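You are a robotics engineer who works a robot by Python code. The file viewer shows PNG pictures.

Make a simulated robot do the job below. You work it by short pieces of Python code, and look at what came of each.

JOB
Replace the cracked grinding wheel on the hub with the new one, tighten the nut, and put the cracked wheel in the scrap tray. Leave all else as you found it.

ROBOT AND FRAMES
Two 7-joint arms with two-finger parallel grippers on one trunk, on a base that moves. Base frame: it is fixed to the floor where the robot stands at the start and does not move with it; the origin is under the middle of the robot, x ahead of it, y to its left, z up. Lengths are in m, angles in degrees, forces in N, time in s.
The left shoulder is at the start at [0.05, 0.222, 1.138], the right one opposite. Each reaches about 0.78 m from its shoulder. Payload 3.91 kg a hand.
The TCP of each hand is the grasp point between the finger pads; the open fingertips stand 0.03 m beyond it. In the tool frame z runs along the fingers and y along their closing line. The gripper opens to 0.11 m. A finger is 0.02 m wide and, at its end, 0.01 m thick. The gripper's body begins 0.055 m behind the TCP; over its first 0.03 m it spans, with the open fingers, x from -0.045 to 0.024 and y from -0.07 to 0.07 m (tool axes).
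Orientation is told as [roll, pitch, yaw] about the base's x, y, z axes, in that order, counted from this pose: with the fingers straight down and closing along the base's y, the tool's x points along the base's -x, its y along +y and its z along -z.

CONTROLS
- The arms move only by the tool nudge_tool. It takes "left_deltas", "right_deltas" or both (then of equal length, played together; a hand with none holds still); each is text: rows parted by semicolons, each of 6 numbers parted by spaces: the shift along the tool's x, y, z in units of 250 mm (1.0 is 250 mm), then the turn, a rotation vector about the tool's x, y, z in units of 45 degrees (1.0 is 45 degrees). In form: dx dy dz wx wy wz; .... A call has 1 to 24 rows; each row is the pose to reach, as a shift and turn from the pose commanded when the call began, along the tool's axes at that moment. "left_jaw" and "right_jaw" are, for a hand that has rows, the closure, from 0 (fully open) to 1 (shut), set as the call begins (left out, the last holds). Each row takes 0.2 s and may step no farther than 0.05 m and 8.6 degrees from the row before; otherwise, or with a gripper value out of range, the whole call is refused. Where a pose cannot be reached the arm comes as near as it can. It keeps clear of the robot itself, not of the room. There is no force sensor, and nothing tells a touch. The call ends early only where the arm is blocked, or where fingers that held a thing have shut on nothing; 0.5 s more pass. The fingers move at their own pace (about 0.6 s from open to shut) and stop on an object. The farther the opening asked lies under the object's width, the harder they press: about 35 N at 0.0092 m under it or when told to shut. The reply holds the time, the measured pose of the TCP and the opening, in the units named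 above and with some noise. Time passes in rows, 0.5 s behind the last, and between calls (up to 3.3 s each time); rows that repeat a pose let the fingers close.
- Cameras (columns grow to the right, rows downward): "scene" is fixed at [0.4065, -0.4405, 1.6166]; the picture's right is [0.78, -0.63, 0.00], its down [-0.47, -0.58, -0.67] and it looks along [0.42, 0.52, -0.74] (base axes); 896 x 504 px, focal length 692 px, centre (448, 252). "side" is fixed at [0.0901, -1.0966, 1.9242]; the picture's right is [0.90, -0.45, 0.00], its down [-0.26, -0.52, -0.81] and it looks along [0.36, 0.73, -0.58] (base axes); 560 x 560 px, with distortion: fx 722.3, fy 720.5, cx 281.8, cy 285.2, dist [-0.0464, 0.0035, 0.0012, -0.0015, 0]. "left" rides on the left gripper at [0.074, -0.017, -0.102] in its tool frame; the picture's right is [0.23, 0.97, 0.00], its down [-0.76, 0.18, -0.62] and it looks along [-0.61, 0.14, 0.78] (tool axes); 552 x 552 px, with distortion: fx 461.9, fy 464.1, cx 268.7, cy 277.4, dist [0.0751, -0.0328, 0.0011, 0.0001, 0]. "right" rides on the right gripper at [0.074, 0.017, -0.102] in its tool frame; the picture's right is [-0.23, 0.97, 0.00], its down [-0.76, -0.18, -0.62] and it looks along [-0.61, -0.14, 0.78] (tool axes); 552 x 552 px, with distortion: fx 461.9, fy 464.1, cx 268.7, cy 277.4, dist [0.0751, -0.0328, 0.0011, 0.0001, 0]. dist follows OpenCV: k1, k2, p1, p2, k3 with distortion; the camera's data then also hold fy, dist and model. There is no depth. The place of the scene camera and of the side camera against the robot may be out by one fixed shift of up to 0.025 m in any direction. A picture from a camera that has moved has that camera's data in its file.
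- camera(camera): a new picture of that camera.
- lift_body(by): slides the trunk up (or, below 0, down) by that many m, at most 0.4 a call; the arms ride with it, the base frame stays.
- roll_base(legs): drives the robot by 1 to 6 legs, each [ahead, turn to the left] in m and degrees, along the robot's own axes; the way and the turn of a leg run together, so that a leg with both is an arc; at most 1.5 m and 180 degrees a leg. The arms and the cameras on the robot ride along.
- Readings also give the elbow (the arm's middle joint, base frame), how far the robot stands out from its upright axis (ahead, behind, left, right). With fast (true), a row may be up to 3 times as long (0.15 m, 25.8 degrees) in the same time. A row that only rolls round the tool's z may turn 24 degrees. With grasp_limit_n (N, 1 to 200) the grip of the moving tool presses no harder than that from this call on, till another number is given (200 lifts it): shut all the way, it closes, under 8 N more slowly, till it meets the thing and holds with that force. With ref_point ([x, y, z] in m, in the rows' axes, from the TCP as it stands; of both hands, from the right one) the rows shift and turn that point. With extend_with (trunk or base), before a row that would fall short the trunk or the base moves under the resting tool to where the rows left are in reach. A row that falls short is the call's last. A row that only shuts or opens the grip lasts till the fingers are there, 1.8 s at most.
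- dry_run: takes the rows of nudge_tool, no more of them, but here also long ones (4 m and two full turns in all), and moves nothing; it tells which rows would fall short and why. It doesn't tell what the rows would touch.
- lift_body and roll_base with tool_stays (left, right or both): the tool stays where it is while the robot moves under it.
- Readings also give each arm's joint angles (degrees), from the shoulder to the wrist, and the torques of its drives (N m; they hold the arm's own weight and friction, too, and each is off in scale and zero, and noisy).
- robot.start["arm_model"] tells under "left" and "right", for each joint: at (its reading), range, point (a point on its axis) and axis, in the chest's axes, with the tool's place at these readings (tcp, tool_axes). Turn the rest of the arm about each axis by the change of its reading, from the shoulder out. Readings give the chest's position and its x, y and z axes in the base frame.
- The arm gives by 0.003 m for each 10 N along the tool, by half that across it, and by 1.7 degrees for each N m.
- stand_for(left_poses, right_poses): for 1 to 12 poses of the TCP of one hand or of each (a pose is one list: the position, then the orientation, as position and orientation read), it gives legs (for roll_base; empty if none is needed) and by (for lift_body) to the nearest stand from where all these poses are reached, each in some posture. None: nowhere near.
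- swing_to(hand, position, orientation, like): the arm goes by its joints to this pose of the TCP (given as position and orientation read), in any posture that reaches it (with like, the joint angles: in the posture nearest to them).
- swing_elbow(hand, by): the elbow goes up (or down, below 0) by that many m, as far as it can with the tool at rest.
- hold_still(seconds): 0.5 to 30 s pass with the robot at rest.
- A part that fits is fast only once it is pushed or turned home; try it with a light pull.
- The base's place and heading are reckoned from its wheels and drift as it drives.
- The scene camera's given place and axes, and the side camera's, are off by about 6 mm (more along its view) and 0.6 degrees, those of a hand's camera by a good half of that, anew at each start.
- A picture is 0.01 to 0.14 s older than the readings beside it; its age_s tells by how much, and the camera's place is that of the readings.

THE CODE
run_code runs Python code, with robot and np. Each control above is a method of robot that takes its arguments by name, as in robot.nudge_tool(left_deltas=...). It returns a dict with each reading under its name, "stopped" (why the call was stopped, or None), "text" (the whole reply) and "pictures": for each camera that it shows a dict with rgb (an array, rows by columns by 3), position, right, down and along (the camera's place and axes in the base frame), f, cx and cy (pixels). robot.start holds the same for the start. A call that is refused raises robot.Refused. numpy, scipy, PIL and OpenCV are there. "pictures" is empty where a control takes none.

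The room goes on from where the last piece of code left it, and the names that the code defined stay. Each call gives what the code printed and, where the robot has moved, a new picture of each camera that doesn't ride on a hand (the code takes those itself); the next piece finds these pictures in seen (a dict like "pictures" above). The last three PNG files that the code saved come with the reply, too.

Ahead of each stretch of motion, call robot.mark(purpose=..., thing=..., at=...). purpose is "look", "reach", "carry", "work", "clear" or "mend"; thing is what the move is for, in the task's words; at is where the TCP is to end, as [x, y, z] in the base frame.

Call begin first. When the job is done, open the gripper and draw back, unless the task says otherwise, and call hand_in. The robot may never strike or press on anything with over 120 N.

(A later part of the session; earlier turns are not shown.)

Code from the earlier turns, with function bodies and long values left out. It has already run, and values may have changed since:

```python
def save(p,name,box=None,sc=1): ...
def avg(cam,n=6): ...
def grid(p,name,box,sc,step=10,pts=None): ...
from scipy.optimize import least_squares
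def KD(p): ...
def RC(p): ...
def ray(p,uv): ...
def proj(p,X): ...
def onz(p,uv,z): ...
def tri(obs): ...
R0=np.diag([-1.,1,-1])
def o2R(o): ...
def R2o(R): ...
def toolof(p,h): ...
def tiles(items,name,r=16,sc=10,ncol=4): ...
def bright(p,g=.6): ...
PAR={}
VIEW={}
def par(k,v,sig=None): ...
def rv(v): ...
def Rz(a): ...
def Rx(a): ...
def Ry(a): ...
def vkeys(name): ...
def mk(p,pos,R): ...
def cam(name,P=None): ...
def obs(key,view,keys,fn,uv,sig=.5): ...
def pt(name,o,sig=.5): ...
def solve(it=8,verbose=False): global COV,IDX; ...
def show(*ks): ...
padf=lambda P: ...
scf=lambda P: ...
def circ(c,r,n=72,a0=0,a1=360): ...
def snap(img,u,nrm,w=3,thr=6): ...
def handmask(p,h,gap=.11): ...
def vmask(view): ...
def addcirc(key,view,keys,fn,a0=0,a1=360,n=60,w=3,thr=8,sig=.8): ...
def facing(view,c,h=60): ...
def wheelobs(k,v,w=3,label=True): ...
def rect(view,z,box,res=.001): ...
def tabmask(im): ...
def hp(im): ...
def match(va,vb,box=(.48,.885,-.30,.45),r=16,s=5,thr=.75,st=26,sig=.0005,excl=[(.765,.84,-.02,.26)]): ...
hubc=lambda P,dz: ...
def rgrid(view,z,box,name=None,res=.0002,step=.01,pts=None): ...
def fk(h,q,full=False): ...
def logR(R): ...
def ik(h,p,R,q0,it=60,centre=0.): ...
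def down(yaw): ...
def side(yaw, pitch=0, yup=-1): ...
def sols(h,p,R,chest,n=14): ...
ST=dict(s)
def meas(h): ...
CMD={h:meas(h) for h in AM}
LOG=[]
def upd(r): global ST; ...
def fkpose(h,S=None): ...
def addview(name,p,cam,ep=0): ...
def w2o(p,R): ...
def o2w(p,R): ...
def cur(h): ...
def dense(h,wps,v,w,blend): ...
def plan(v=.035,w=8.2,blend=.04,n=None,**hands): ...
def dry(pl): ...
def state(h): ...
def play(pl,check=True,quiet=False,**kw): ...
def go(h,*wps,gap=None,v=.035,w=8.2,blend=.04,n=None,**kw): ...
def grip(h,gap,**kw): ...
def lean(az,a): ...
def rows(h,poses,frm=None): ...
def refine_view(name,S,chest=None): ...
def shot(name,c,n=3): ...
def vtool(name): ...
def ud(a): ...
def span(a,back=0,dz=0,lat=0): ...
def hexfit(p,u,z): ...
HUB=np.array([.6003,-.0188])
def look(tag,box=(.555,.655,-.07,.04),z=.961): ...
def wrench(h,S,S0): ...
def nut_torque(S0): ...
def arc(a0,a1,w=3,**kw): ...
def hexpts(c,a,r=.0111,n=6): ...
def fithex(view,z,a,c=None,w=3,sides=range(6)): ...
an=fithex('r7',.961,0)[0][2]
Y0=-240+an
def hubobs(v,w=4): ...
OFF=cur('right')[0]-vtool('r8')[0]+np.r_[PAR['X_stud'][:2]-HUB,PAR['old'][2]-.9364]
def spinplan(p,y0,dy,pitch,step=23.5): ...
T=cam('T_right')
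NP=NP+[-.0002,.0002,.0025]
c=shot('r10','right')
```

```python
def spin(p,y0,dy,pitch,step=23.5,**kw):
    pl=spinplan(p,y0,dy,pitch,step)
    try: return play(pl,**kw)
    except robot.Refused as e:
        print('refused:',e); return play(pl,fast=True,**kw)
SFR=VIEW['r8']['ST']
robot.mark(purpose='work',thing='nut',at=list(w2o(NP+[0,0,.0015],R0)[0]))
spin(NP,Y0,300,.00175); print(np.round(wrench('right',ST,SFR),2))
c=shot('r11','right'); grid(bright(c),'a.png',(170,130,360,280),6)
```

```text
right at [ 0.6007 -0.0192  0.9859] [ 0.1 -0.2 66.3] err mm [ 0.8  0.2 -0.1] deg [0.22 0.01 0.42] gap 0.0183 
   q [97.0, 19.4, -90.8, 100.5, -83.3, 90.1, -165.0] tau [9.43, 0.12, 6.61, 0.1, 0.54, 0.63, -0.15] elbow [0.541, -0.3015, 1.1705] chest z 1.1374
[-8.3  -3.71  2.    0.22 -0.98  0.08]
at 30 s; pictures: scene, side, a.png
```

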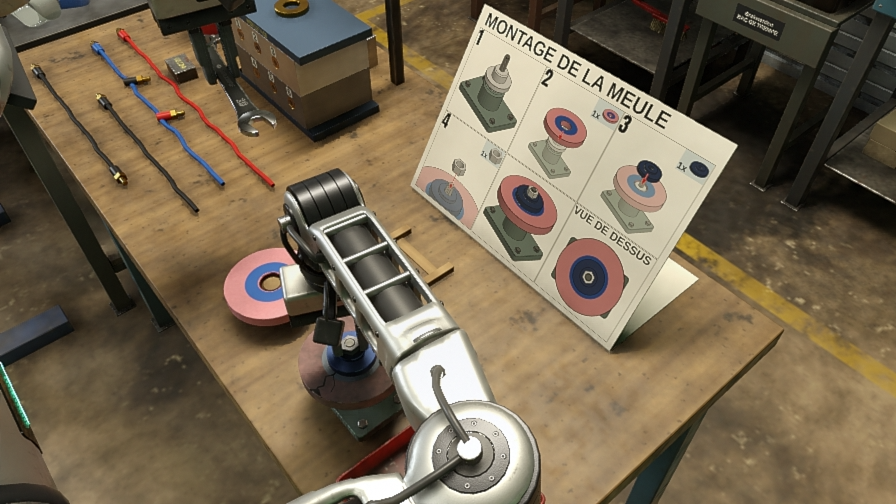

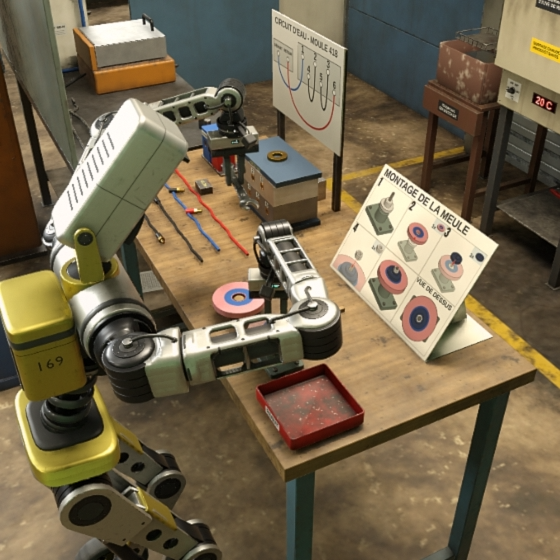

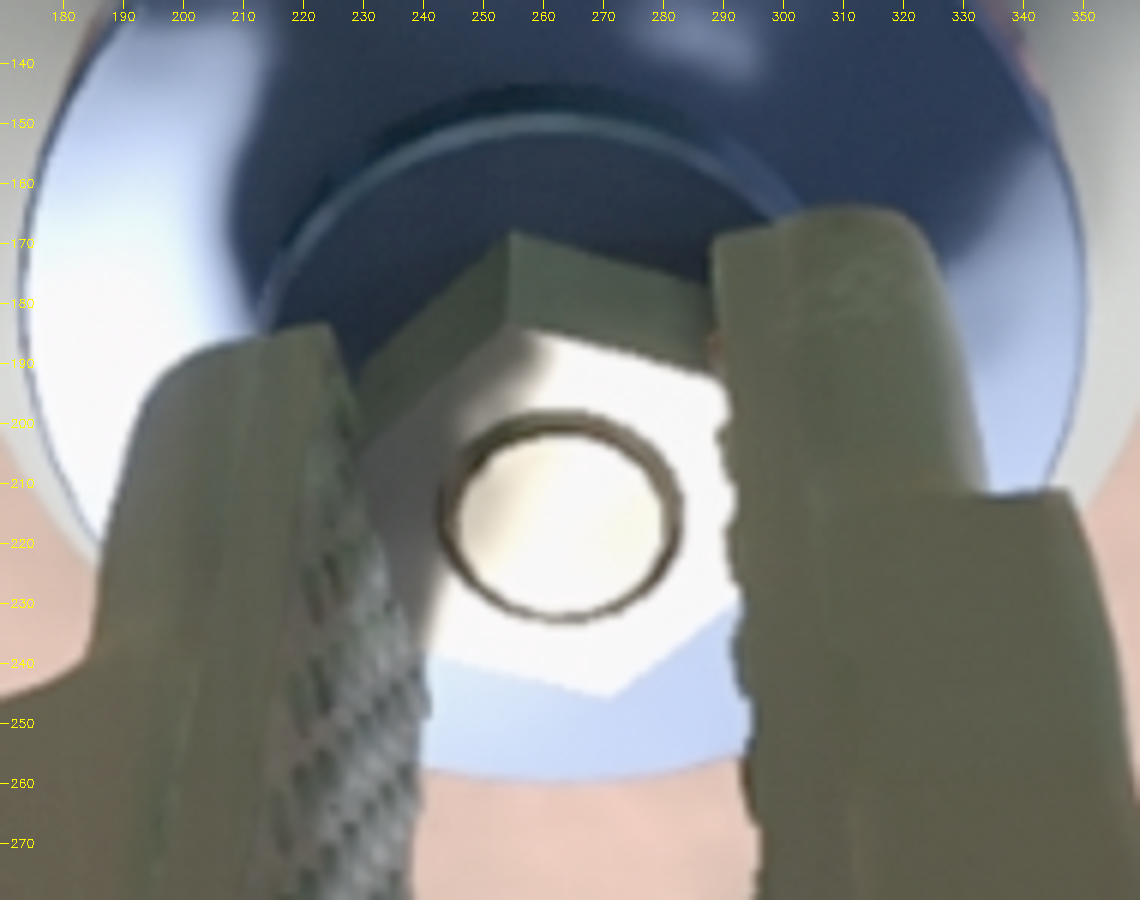

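```python
def fitcirc(view,c,r,a0=0,a1=360,n=60,w=4,fixr=False,thr=6,mask=True):
    p=cam(view); x=np.r_[c[:2],r]; z=c[2]; m=vmask(view) if mask else None
    for it in range(3):
        c=np.r_[x[:2],z]; u=proj(p,circ(c,x[2],n,a0,a1)); t=proj(p,circ(c,x[2],n,a0+.5,a1+.5))-u; nr=np.c_[t[:,1],-t[:,0]]; nr/=np.linalg.norm(nr,axis=1)[:,None]
        e,ok=snap(p['rgb'],u,nr,w if it==0 else min(w,2),thr)
        if m is not None: ok&=~m[np.clip(e[:,1].astype(int),0,551),np.clip(e[:,0].astype(int),0,551)]
        E=onz(p,e[ok],z)
        o=least_squares(lambda x:np.r_[(np.linalg.norm(E[:,:2]-x[:2],axis=1)-x[2])*1e4,np.ones(50)*(x[2]-r)*(1e5 if fixr else 0)],x,loss='soft_l1',x_scale=1e-3); x=o.x
    return x,round(float(np.std(o.fun[:-50])/10),2),int(ok.sum())
def nutz(view,zg):
    z0=PAR['old'][2]
    f=fitcirc(view,np.r_[HUB,z0],PAR['W'][2],fixr=True,w=6,**facing(view,PAR['old'],100))
    h=fitcirc(view,np.r_[f[0][:2],zg],.0061,w=2.5,mask=False,thr=3)
    o=cam(view)['position']; d=np.r_[h[0][:2],zg]-o; a=d[:2]/np.linalg.norm(d[:2]); t=(f[0][:2]-o[:2])@a/(d[:2]@a)
    tp=vtool(view)[0]
    print(view,'nut top over wheel mm',round((o[2]+t*d[2]-z0)*1e3,2),'hole r',round(h[0][2]*1e3,2),h[1:],f[1:],'hub-tool mm',np.round((f[0][:2]-tp[:2])*1e3,1))
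    return o[2]+t*d[2]-z0
for v,z in(('r8',.961),('r9',.961),('r10',.961),('r11',.9626)): nutz(v,z)
PITCH=.00175; DZ=PITCH*300/360
def stroke(y0,dy,dz,gap):
    p=cur('right')[0]; pl=spinplan(p,y0,dy,dz*360/dy); pl['right']=[CMD['right']]+pl['right']
    return play(pl,right_jaw=float(1-gap/.11),quiet=gap>0)
ims=[]
for k in(2,3):
    robot.mark(purpose='work',thing='nut',at=list(CMD['right'][0]+[0,0,DZ]))
    stroke(Y0+300,-300,0,.032); stroke(Y0,300,DZ,0)
    c=shot('rn%d'%k,'right'); nutz('rn%d'%k,.9612+k*DZ); ims.append(bright(c)['rgb'][120:290,170:360])
save(np.hstack(ims),'a.png',sc=3.5)
```

```text
r8 nut top over wheel mm 25.29 hole r 6.45 (0.07, 60) (0.14, 19) hub-tool mm [-0.5 -0.9]
r9 nut top over wheel mm 25.59 hole r 6.4 (0.22, 59) (0.15, 18) hub-tool mm [-0.5  0.3]
r10 nut top over wheel mm 25.34 hole r 6.32 (0.14, 60) (0.1, 18) hub-tool mm [ 0.2 -0.4]
r11 nut top over wheel mm 26.15 hole r 5.91 (0.29, 53) (0.13, 15) hub-tool mm [-0.1 -0.4]
right at [ 0.6004 -0.0201  0.9854] [-0.1 -0.2 66.2] err mm [ 0.5 -0.7 -2.1] deg [ 0.14 -0.17  0.32] gap 0.0184 
   q [96.7, 19.4, -90.3, 100.6, -83.5, 90.6, -164.8] tau [10.35, -0.1, 7.41, -0.45, 0.45, 0.77, -0.11] elbow [0.5409, -0.3016, 1.172] chest z 1.1373
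rn2 nut top over wheel mm 28.24 hole r 5.82 (0.28, 57) (0.12, 15) hub-tool mm [-0.2 -0.4]
right at [ 0.6003 -0.0189  0.9886] [-0.1 -0.1 66.1] err mm [ 0.4  0.5 -0.3] deg [ 0.05 -0.13  0.22] gap 0.0183 
   q [96.6, 19.3, -89.9, 100.5, -83.6, 91.0, -164.7] tau [10.05, -0.68, 7.53, 0.69, 0.68, 0.29, -0.16] elbow [0.5415, -0.3035, 1.1713] chest z 1.1377
rn3 nut top over wheel mm 29.78 hole r 6.13 (0.16, 53) (0.12, 15) hub-tool mm [-0.1 -0.5]
at 46 s; pictures: scene, side, a.png
```

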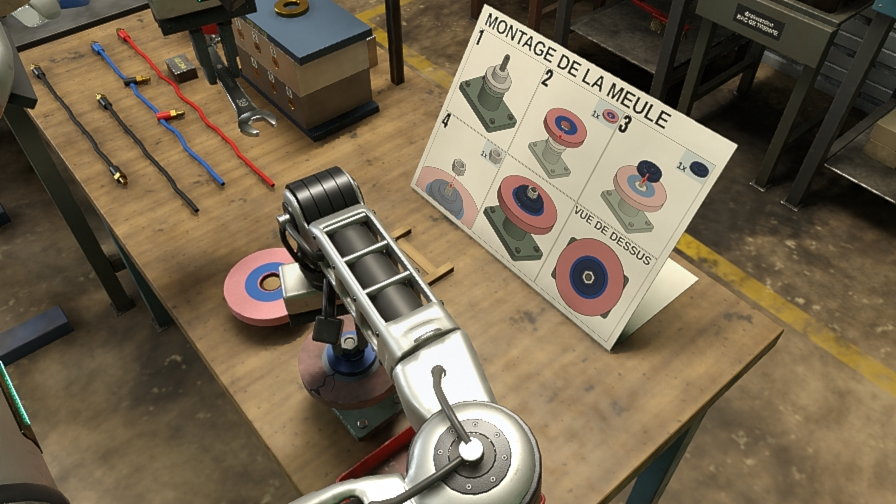

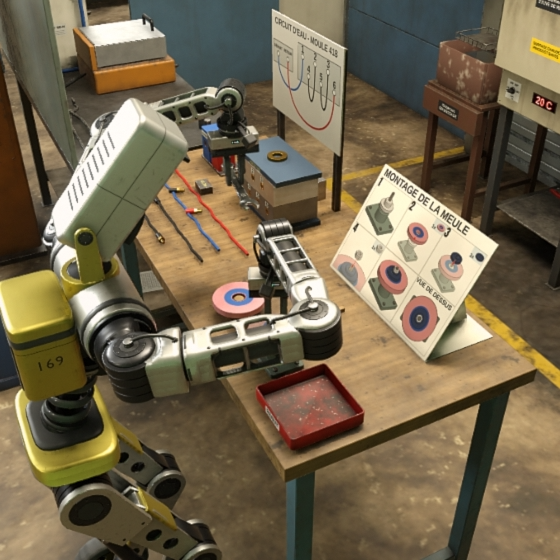

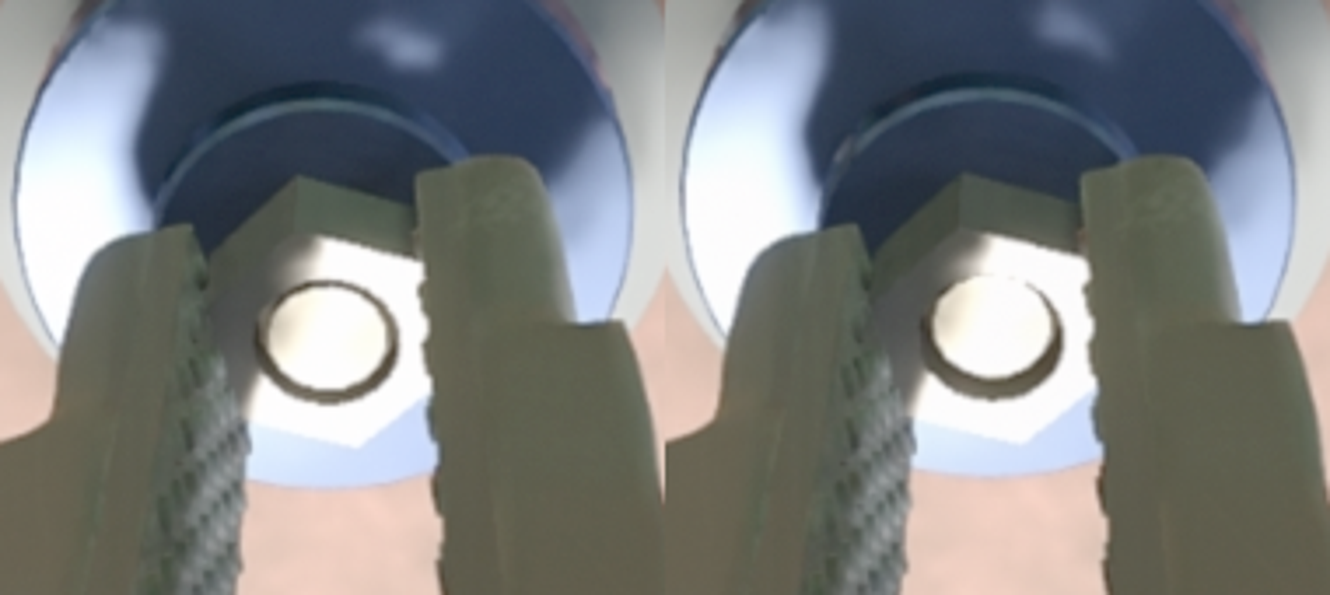

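```python
B=.0015; bias=0; ims=[]; last=.0298
for k in range(4,8):
    robot.mark(purpose='work',thing='nut',at=list(CMD['right'][0]+[0,0,DZ]))
    stroke(Y0+300,-300,-bias,.032); stroke(Y0,300,DZ+B,0); bias=B
    c=shot('rn%d'%k,'right'); z=nutz('rn%d'%k,.9612+k*DZ); ims.append(bright(c)['rgb'][100:290,170:360])
    d=z-last-DZ; last=z
    if abs(d)>.0007 or not .017<ST['right_finger_gap']<.0195: print('stop',k,d); break
save(np.hstack(ims),'a.png',sc=2.5)
```

```text
right at [ 0.601  -0.0189  0.9916] [ 0.1 -0.4 66.1] err mm [ 1.1  0.5 -0.3] deg [ 0.41 -0.07  0.22] gap 0.0182 
   q [96.8, 19.4, -89.9, 100.5, -83.3, 90.9, -164.8] tau [10.18, 0.06, 7.07, -0.23, 0.46, 0.8, -0.13] elbow [0.5385, -0.3038, 1.1722] chest z 1.1383
rn4 nut top over wheel mm 31.47 hole r 6.24 (0.14, 47) (0.14, 16) hub-tool mm [-0.1 -0.2]
right at [ 0.5999 -0.0192  0.9925] [ 0.1  0.2 66. ] err mm [-0.   0.2 -0.8] deg [-0.14  0.17  0.12] gap 0.0182 
   q [96.1, 19.0, -88.6, 100.1, -83.6, 92.5, -164.7] tau [10.39, 0.38, 6.93, -0.64, 0.15, 0.12, -0.01] elbow [0.5402, -0.2995, 1.1716] chest z 1.1382
rn5 nut top over wheel mm 34.26 hole r 6.33 (0.11, 53) (0.12, 17) hub-tool mm [ 0.5 -0.5]
stop 5 0.0013315570268172042
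at 61 s; pictures: scene, side, a.png
```

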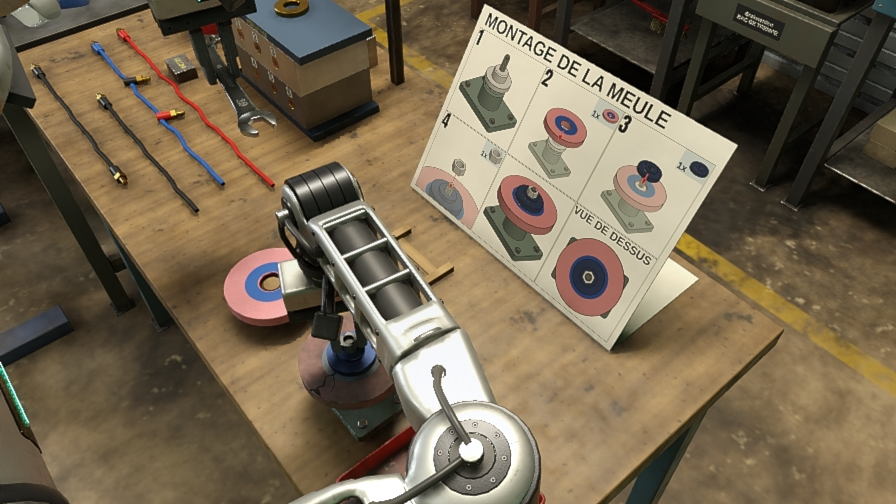

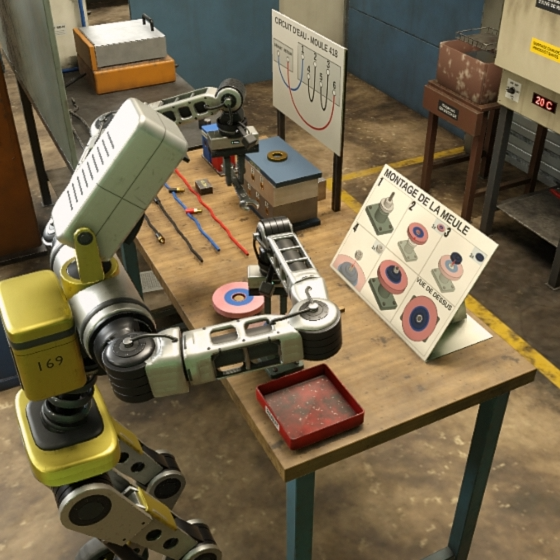

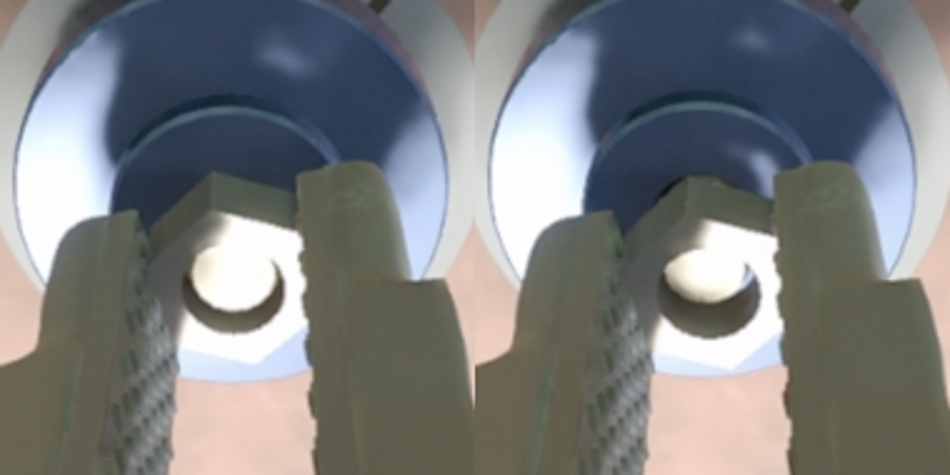

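```python
NFREE=cur('right'); NSPOT=np.array([.735,-.175])
robot.mark(purpose='carry',thing='nut',at=list(w2o(np.r_[NSPOT,.893],R0)[0]))
go('right',(NFREE[0]+[0,0,.009],NFREE[1]),v=.004)
c=shot('r12','right'); nutz('r12',.979); grid(bright(c),'a.png',(150,60,380,280),5)
```

```text
right at [ 0.6012 -0.0209  1.0026] [ 0.   0.1 65.9] err mm [ 1.3 -1.5  0.3] deg [-0.09  0.04  0.02] gap 0.0182 
   q [96.9, 19.1, -87.9, 100.0, -82.7, 93.3, -164.5] tau [9.71, 0.3, 6.75, -0.32, 0.05, 0.12, -0.09] elbow [0.5375, -0.3015, 1.1728] chest z 1.1382
r12 nut top over wheel mm 43.53 hole r 6.39 (0.4, 31) (0.07, 18) hub-tool mm [ 0.5 -0.2]
at 63 s; pictures: scene, side, a.png
```

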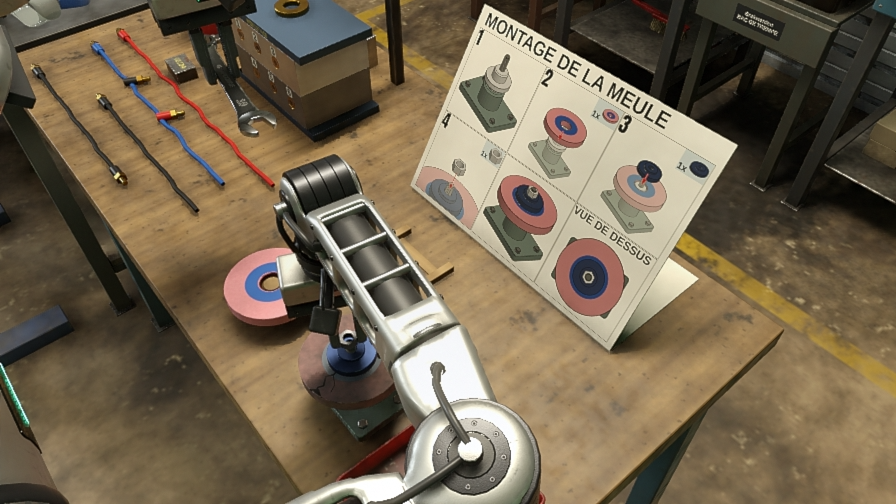

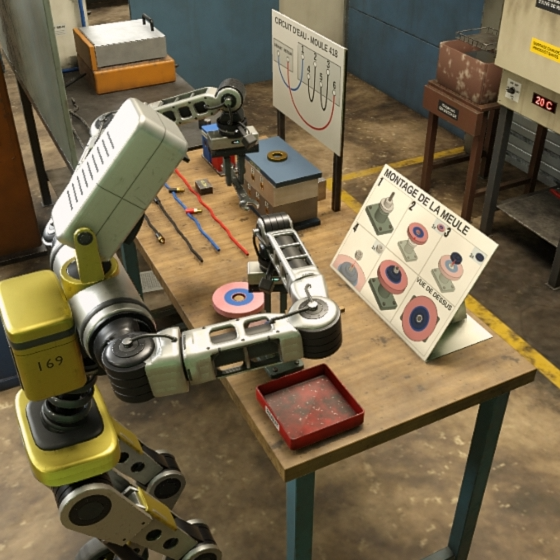

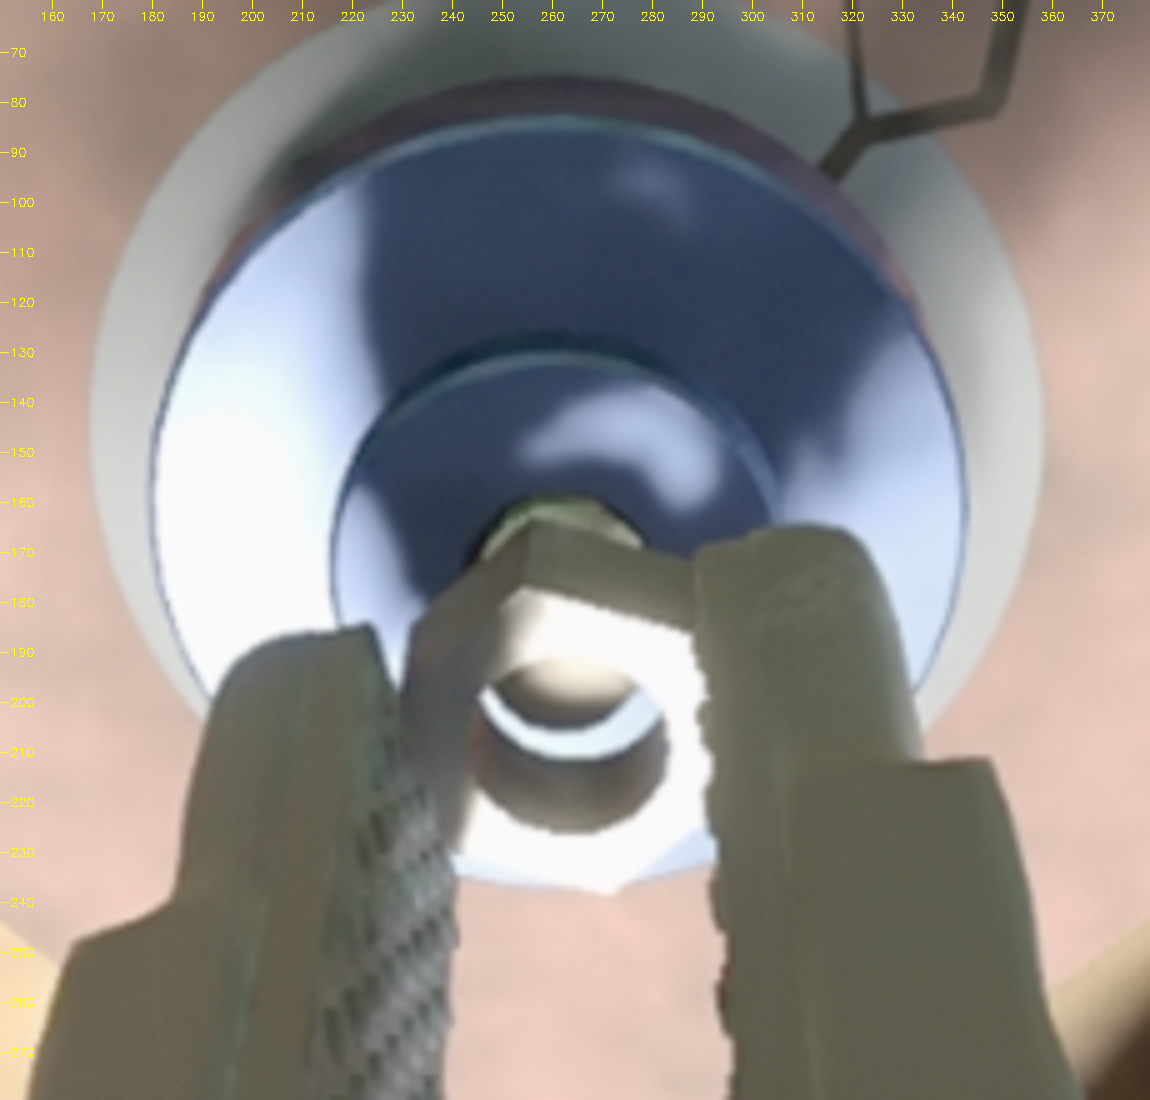

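```python
print(np.round(wrench('right',ST,VIEW['rn5']['ST']),2))
T=cam('T_right')
for nm,u in(('r11',[(254.5,183.5),(238.5,238.5),(271,245.5)]),('r12',[(254,177),(239,230.5),(271.5,238.3)])):
    for z in(.022,.024,.026,.028,.03,.032):
        X=onz(T,np.array(u),z); print(nm,z,(X[0]+X[2])/2,np.linalg.norm(X[0]-X[2]))
shot('s12','scene'); shot('d12','side')
grid(bright(cam('s12')),'a.png',(320,310,385,375),14,step=5,pts=proj(cam('s12'),[np.r_[HUB,.9359+z] for z in(.014,.0276,.0343,.0433)]))
save(np.hstack([bright(cam(v))['rgb'][140:260,200:320] for v in('rn4','rn5','r12')]),'b.png',sc=4.5)
grid(bright(cam('d12')),'c.png',(250,290,305,345),14,step=5,pts=proj(cam('d12'),[np.r_[HUB,.9359+z] for z in(.014,.0276,.0343,.0433)]))
```

```text
[-0.81 -0.59 -1.4   0.11 -0.25  0.08]
r11 0.022 [0.001  0.0001 0.022 ] 0.02172701877866897
r11 0.024 [-0.0001 -0.0002  0.024 ] 0.022093977616655443
r11 0.026 [-0.0013 -0.0005  0.026 ] 0.02246093645464194
r11 0.028 [-0.0025 -0.0008  0.028 ] 0.022827895292628426
r11 0.03 [-0.0037 -0.0011  0.03  ] 0.02319485413061489
r11 0.032 [-0.0049 -0.0014  0.032 ] 0.023561812968601374
r12 0.022 [0.0033 0.0007 0.022 ] 0.021101545911932463
r12 0.024 [0.0022 0.0004 0.024 ] 0.021457940815735994
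r12 0.026 [0.001  0.0001 0.026 ] 0.0218143357195395
r12 0.028 [-0.0001 -0.0002  0.028 ] 0.022170730623343033
r12 0.03 [-0.0013 -0.0005  0.03  ] 0.02252712552714654
r12 0.032 [-0.0024 -0.0008  0.032 ] 0.022883520430950082
at 63 s; pictures: a.png, b.png, c.png
```

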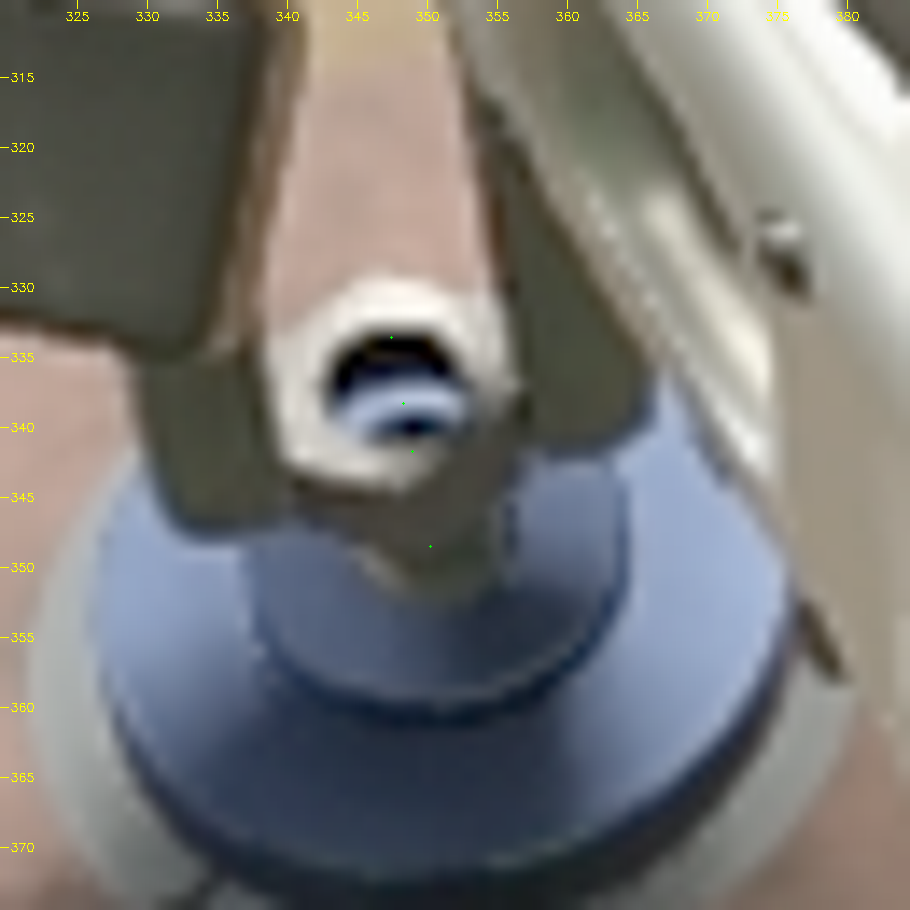

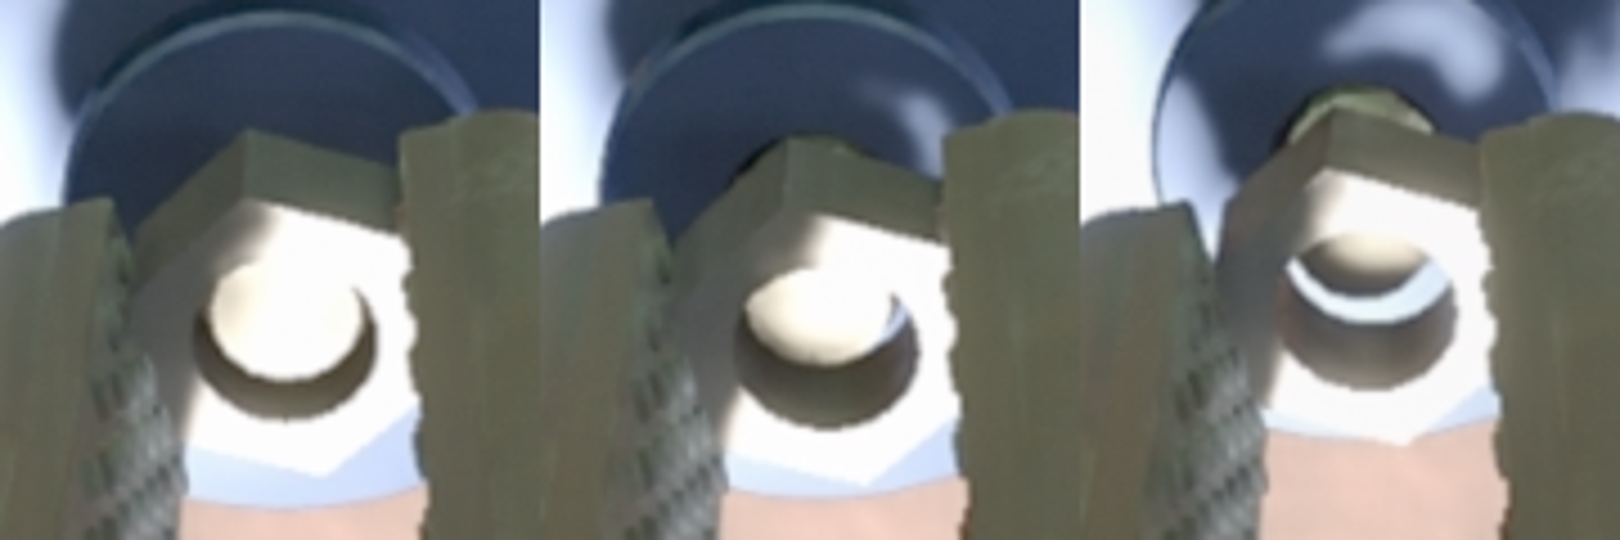

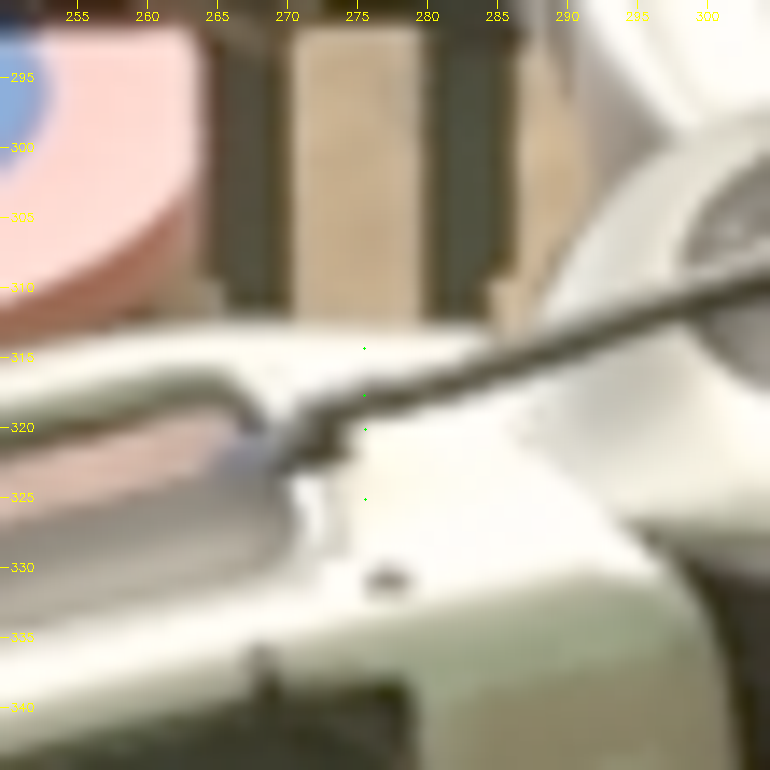

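```python
robot.mark(purpose='mend',thing='nut',at=list(w2o(NFREE[0]+[0,0,.0045],R0)[0]))
go('right',(NFREE[0]+[0,0,.0045],NFREE[1]),v=.003)
c=shot('r13','right'); nutz('r13',.9692); print(np.round(wrench('right',ST,VIEW['r12']['ST']),2))
save(np.hstack([bright(cam(v))['rgb'][140:260,200:320] for v in('rn5','r12','r13')]),'b.png',sc=4.5)
```

```text
right at [ 0.6    -0.0191  0.998 ] [ 0.   0.1 65.9] err mm [0.1 0.3 0.2] deg [-0.09  0.04  0.02] gap 0.0182 
   q [96.5, 19.1, -88.2, 100.1, -83.2, 92.9, -164.5] tau [9.66, -0.01, 6.56, -0.45, 0.06, 0.05, -0.13] elbow [0.5377, -0.2976, 1.1712] chest z 1.1382
r13 nut top over wheel mm 33.71 hole r 6.28 (0.11, 47) (0.11, 18) hub-tool mm [ 0.3 -0.2]
[ 0.93  1.3  -0.45 -0.18  0.17  0.04]
at 64 s; pictures: scene, side, b.png
```

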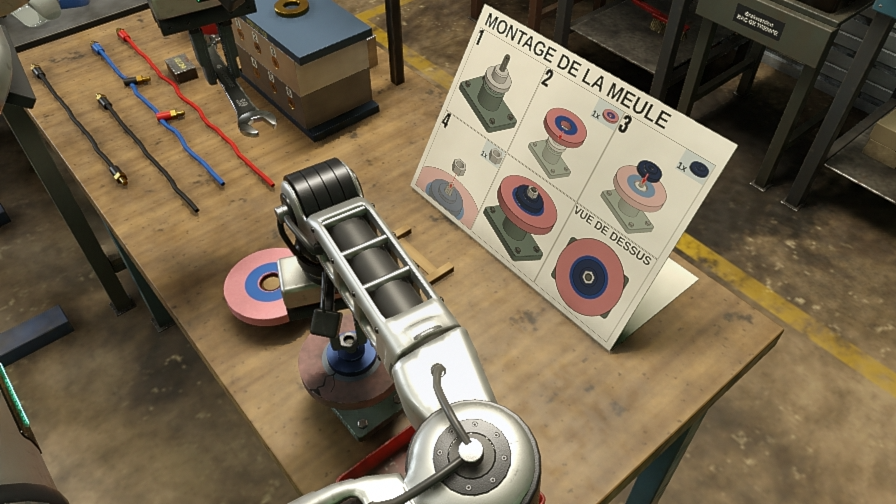

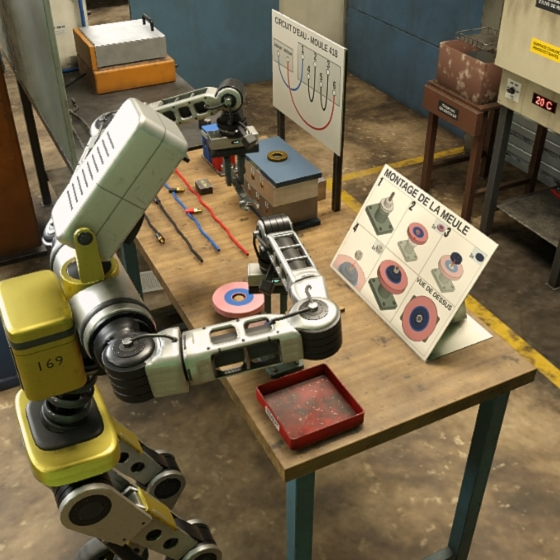

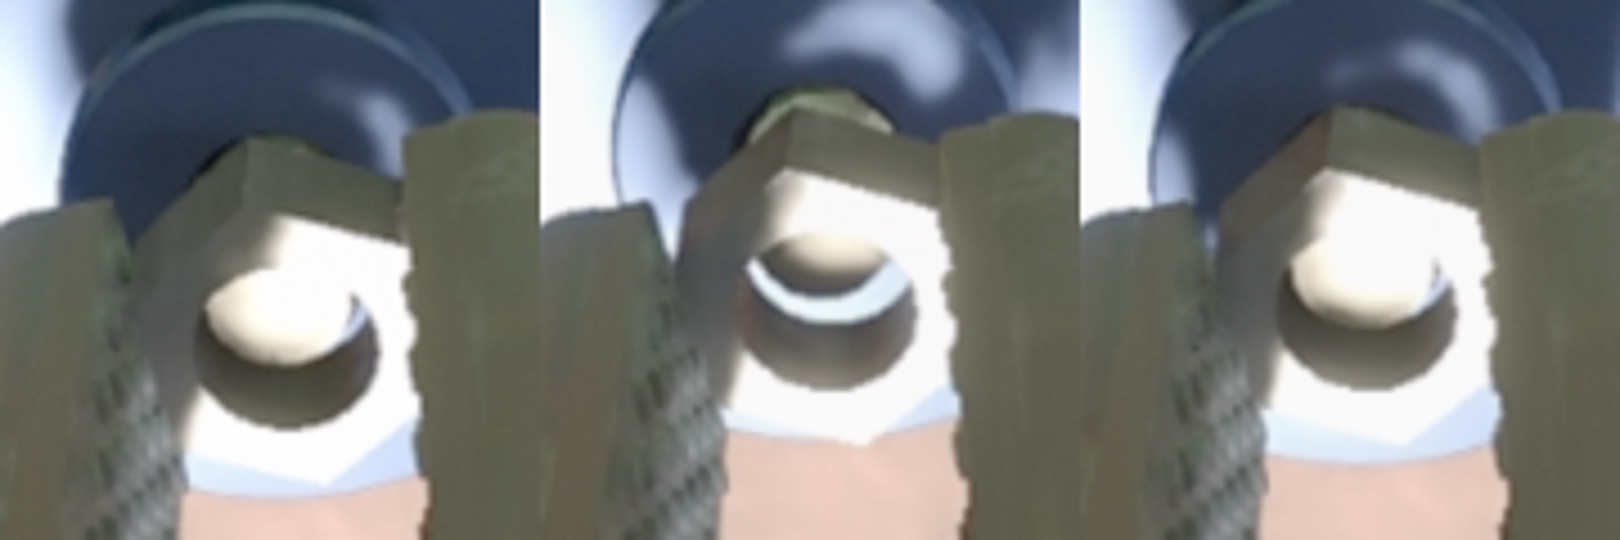

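```python
stroke(Y0+300,-120,-.0088,.032)
c=shot('r14','right'); nutz('r14',.9685)
stroke(Y0+180,120,.003,0)
c=shot('r15','right'); nutz('r15',.971); print(np.round(wrench('right',ST,VIEW['r12']['ST']),2))
save(np.hstack([bright(cam(v))['rgb'][140:270,200:320] for v in('r13','r14','r15')]),'b.png',sc=4.5)
```

```text
r14 nut top over wheel mm 32.53 hole r 6.29 (0.05, 60) (0.16, 17) hub-tool mm [ 0.5 -0.7]
right at [ 0.5996 -0.0207  0.9913] [ 0.1  0.3 66.1] err mm [-0.3 -1.3 -0.7] deg [-0.23  0.21  0.22] gap 0.0184 
   q [97.2, 19.1, -90.1, 100.3, -82.9, 91.4, -164.8] tau [10.59, -0.66, 8.23, -0.12, 0.1, -0.92, -0.14] elbow [0.5402, -0.3018, 1.1733] chest z 1.1392
r15 nut top over wheel mm 32.36 hole r 6.11 (0.19, 47) (0.2, 16) hub-tool mm [0.6 1.2]
[-0.59  2.74  1.71  0.51 -0.23  0.05]
at 69 s; pictures: scene, side, b.png
```

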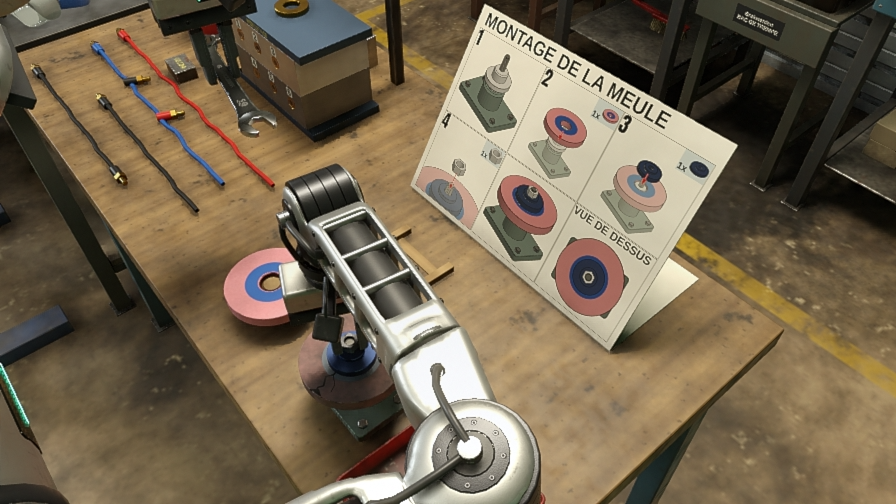

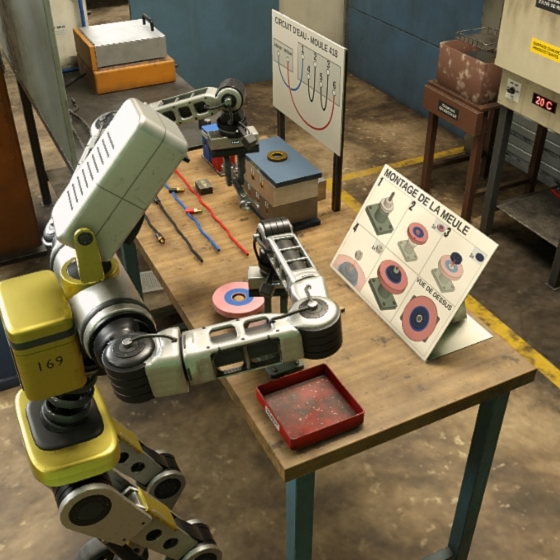

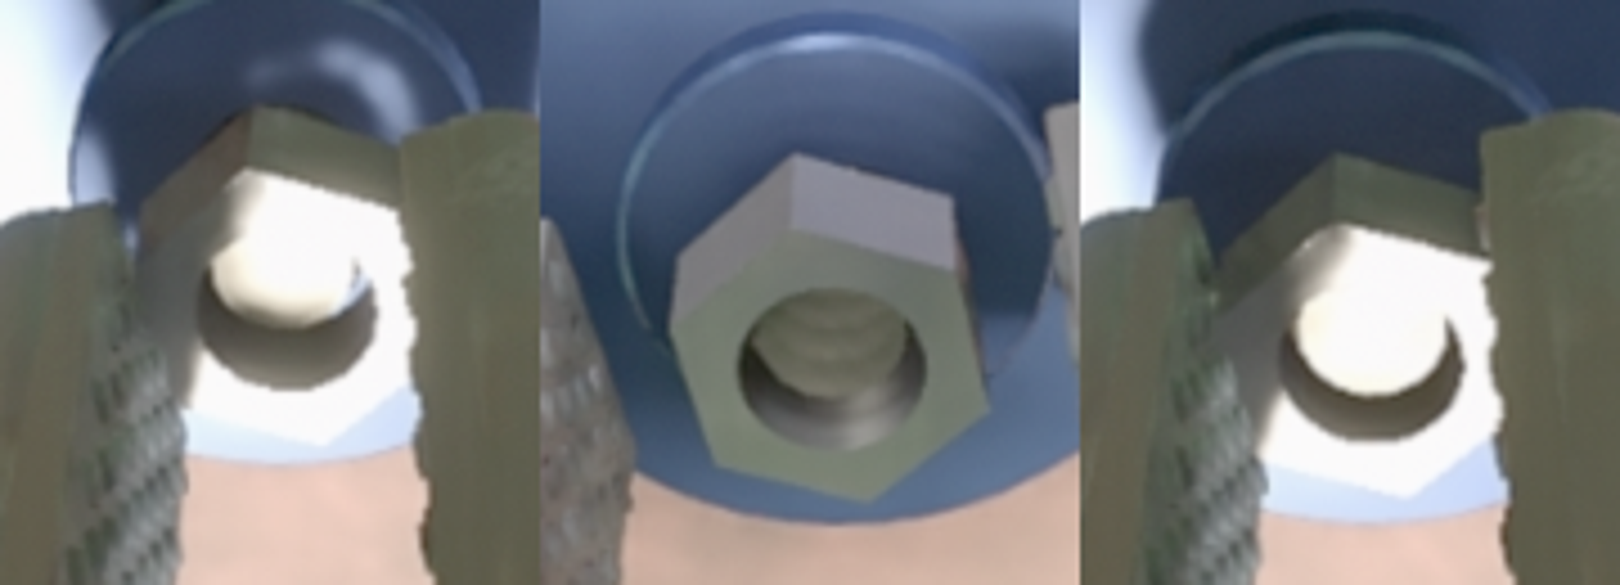

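```python
NP[:2]+=[.0004,-.0004]
def spinto(y0,y1,p1,gap=None,lead=True,step=23.5,**kw):
    p0=cur('right')[0]; n=int(np.ceil(abs(y1-y0)/step+1)); ws=np.ones(n); ws[0]=ws[-1]=.5; u=np.cumsum(ws)/ws.sum()
    pl={'right':([CMD['right']] if gap is not None and lead else [])+[w2o(p0+(np.array(p1)-p0)*t,down(y0+(y1-y0)*t)) for t in u]}
    if gap is not None: kw['right_jaw']=float(1-gap/.11)
    try: return play(pl,**kw)
    except robot.Refused as e:
        print('refused:',e); kw.pop('right_jaw',None); assert step>9; return spinto(y0,y1,p1,gap,lead,8.4,**kw)
robot.mark(purpose='work',thing='nut',at=list(w2o(np.r_[NP[:2],.9903],R0)[0]))
spinto(Y0+300,Y0+60,np.r_[NP[:2],.9863],.032)
c=shot('r16','right'); nutz('r16',.9685)
spinto(Y0+60,Y0+240,np.r_[NP[:2],.9903],0,grasp_limit_n=200)
c=shot('r17','right'); nutz('r17',.971); print(np.round(wrench('right',ST,VIEW['r12']['ST']),2))
save(np.hstack([bright(cam(v))['rgb'][140:270,200:320] for v in('r15','r16','r17')]),'b.png',sc=4.5)
```

```text
right at [ 0.6003 -0.0198  0.9868] [  -0.1    0.2 -174.2] err mm [-0.  -0.   0.5] deg [ 0.12 -0.19 -0.08] gap 0.0323 
   q [106.8, 18.4, -102.0, 100.7, -75.6, 80.8, 73.9] tau [9.72, 0.33, 6.22, -1.37, -0.12, -0.01, -0.06] elbow [0.5343, -0.2974, 1.2176] chest z 1.1364
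r16 nut top over wheel mm 31.67 hole r 6.2 (0.05, 60) (0.12, 18) hub-tool mm [0.2 0.5]
right at [ 0.6017 -0.0193  0.9902] [-0.1  0.3  6.2] err mm [ 1.4  0.5 -0.1] deg [-0.13  0.29  0.32] gap 0.0201 
   q [98.2, 19.2, -91.5, 100.3, -82.0, 90.0, -105.1] tau [10.36, -0.24, 6.41, -0.67, 0.25, 0.22, -0.11] elbow [0.5399, -0.3025, 1.1774] chest z 1.1364
r17 nut top over wheel mm 32.72 hole r 6.08 (0.13, 59) (0.1, 17) hub-tool mm [-0.1  0.1]
[ 1.86  2.52  0.7  -0.57  0.55  0.02]
at 75 s; pictures: scene, side, b.png
```

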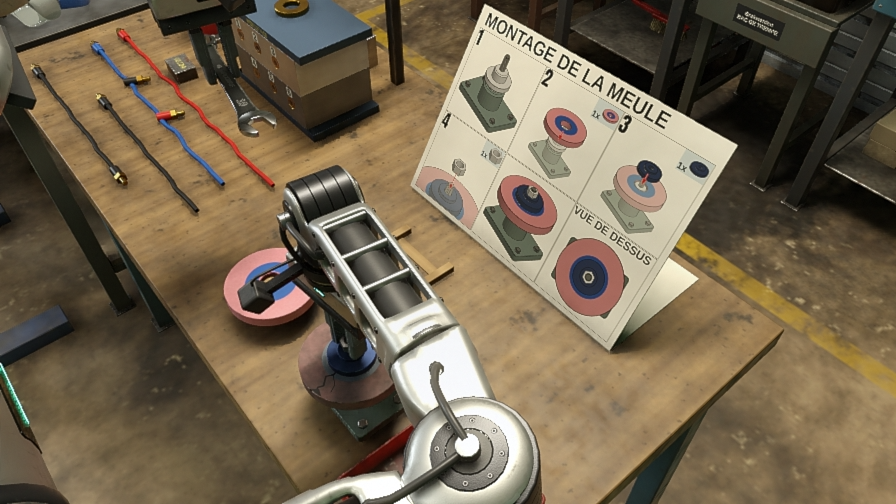

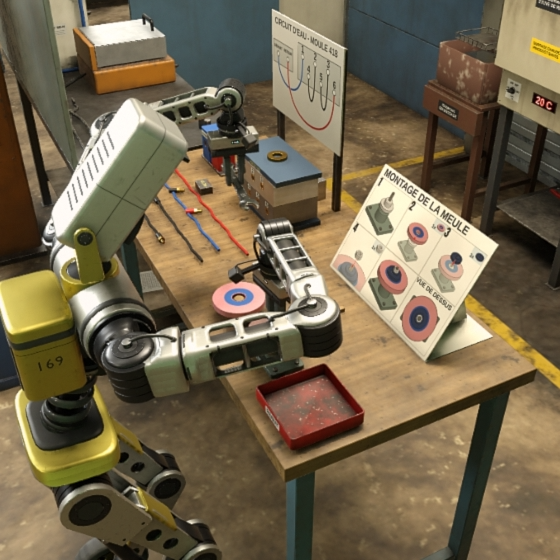

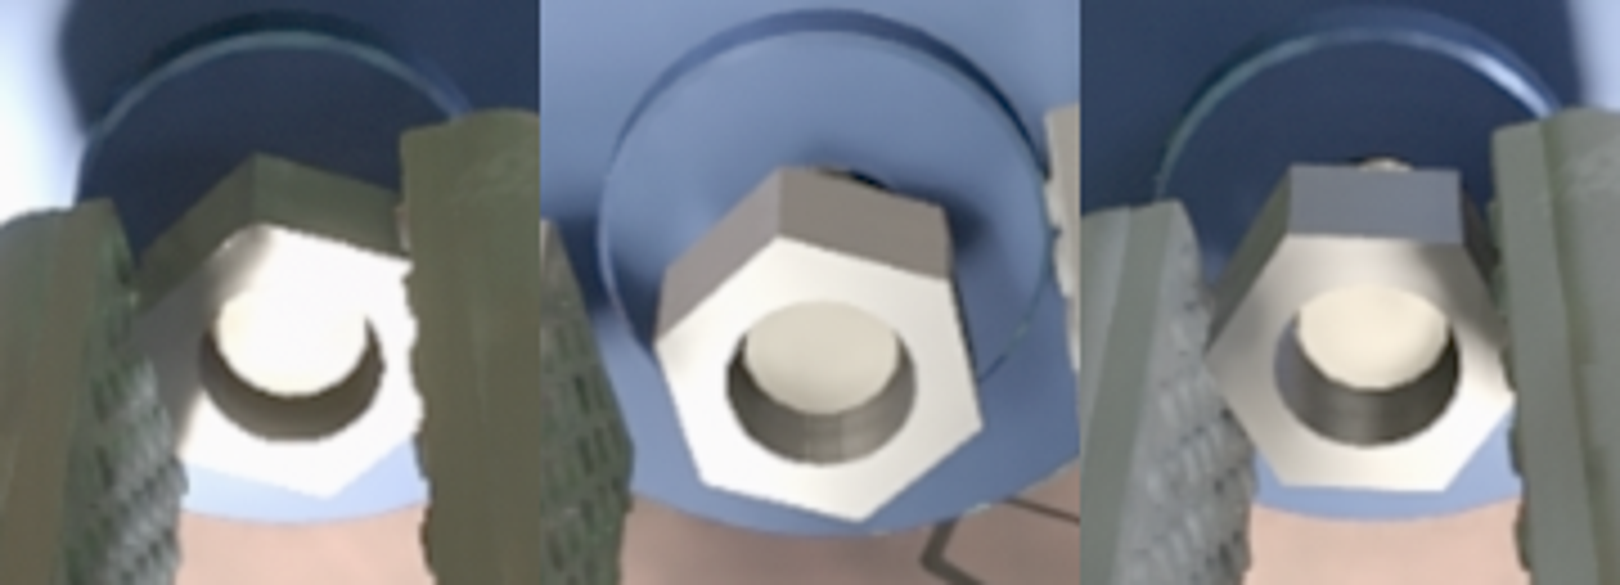

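```python
print([(l['clock'],l['right_finger_gap']) for l in LOG[-18:]])
robot.mark(purpose='carry',thing='nut',at=list(w2o(np.r_[NSPOT,.893],R0)[0]))
go('right',(np.r_[NP[:2],1.0013],down(Y0+270)),v=.002)
c=shot('r18','right'); print(np.round(wrench('right',ST,VIEW['r12']['ST']),2))
save(np.hstack([bright(cam(v))['rgb'][130:270,200:320] for v in('r17','r18')]),'b.png',sc=5)
```

```text
[(24.4, 0.0292), (25.9, 0.0336), (27.1, 0.0182), (30.4, 0.0183), (34.1, 0.0324), (37.9, 0.0184), (41.5, 0.032), (45.6, 0.0183), (49.2, 0.0321), (53.3, 0.0182), (56.9, 0.0323), (61.0, 0.0182), (62.7, 0.0182), (63.6, 0.0182), (65.9, 0.0324), (69.2, 0.0184), (72.5, 0.0323), (75.2, 0.0201)]
right at [ 0.6001 -0.0194  1.0022] [ 0.3 -0.1 36. ] err mm [-0.2  0.4  0.9] deg [0.3  0.1  0.12] gap 0.0201 
   q [97.8, 19.5, -88.9, 100.3, -82.0, 92.1, -134.9] tau [9.6, 0.24, 6.5, -0.41, -0.07, -0.03, -0.13] elbow [0.5374, -0.3023, 1.1763] chest z 1.1363
[ 0.65  0.4  -1.04  0.05 -0.02  0.04]
at 77 s; pictures: scene, side, b.png
```

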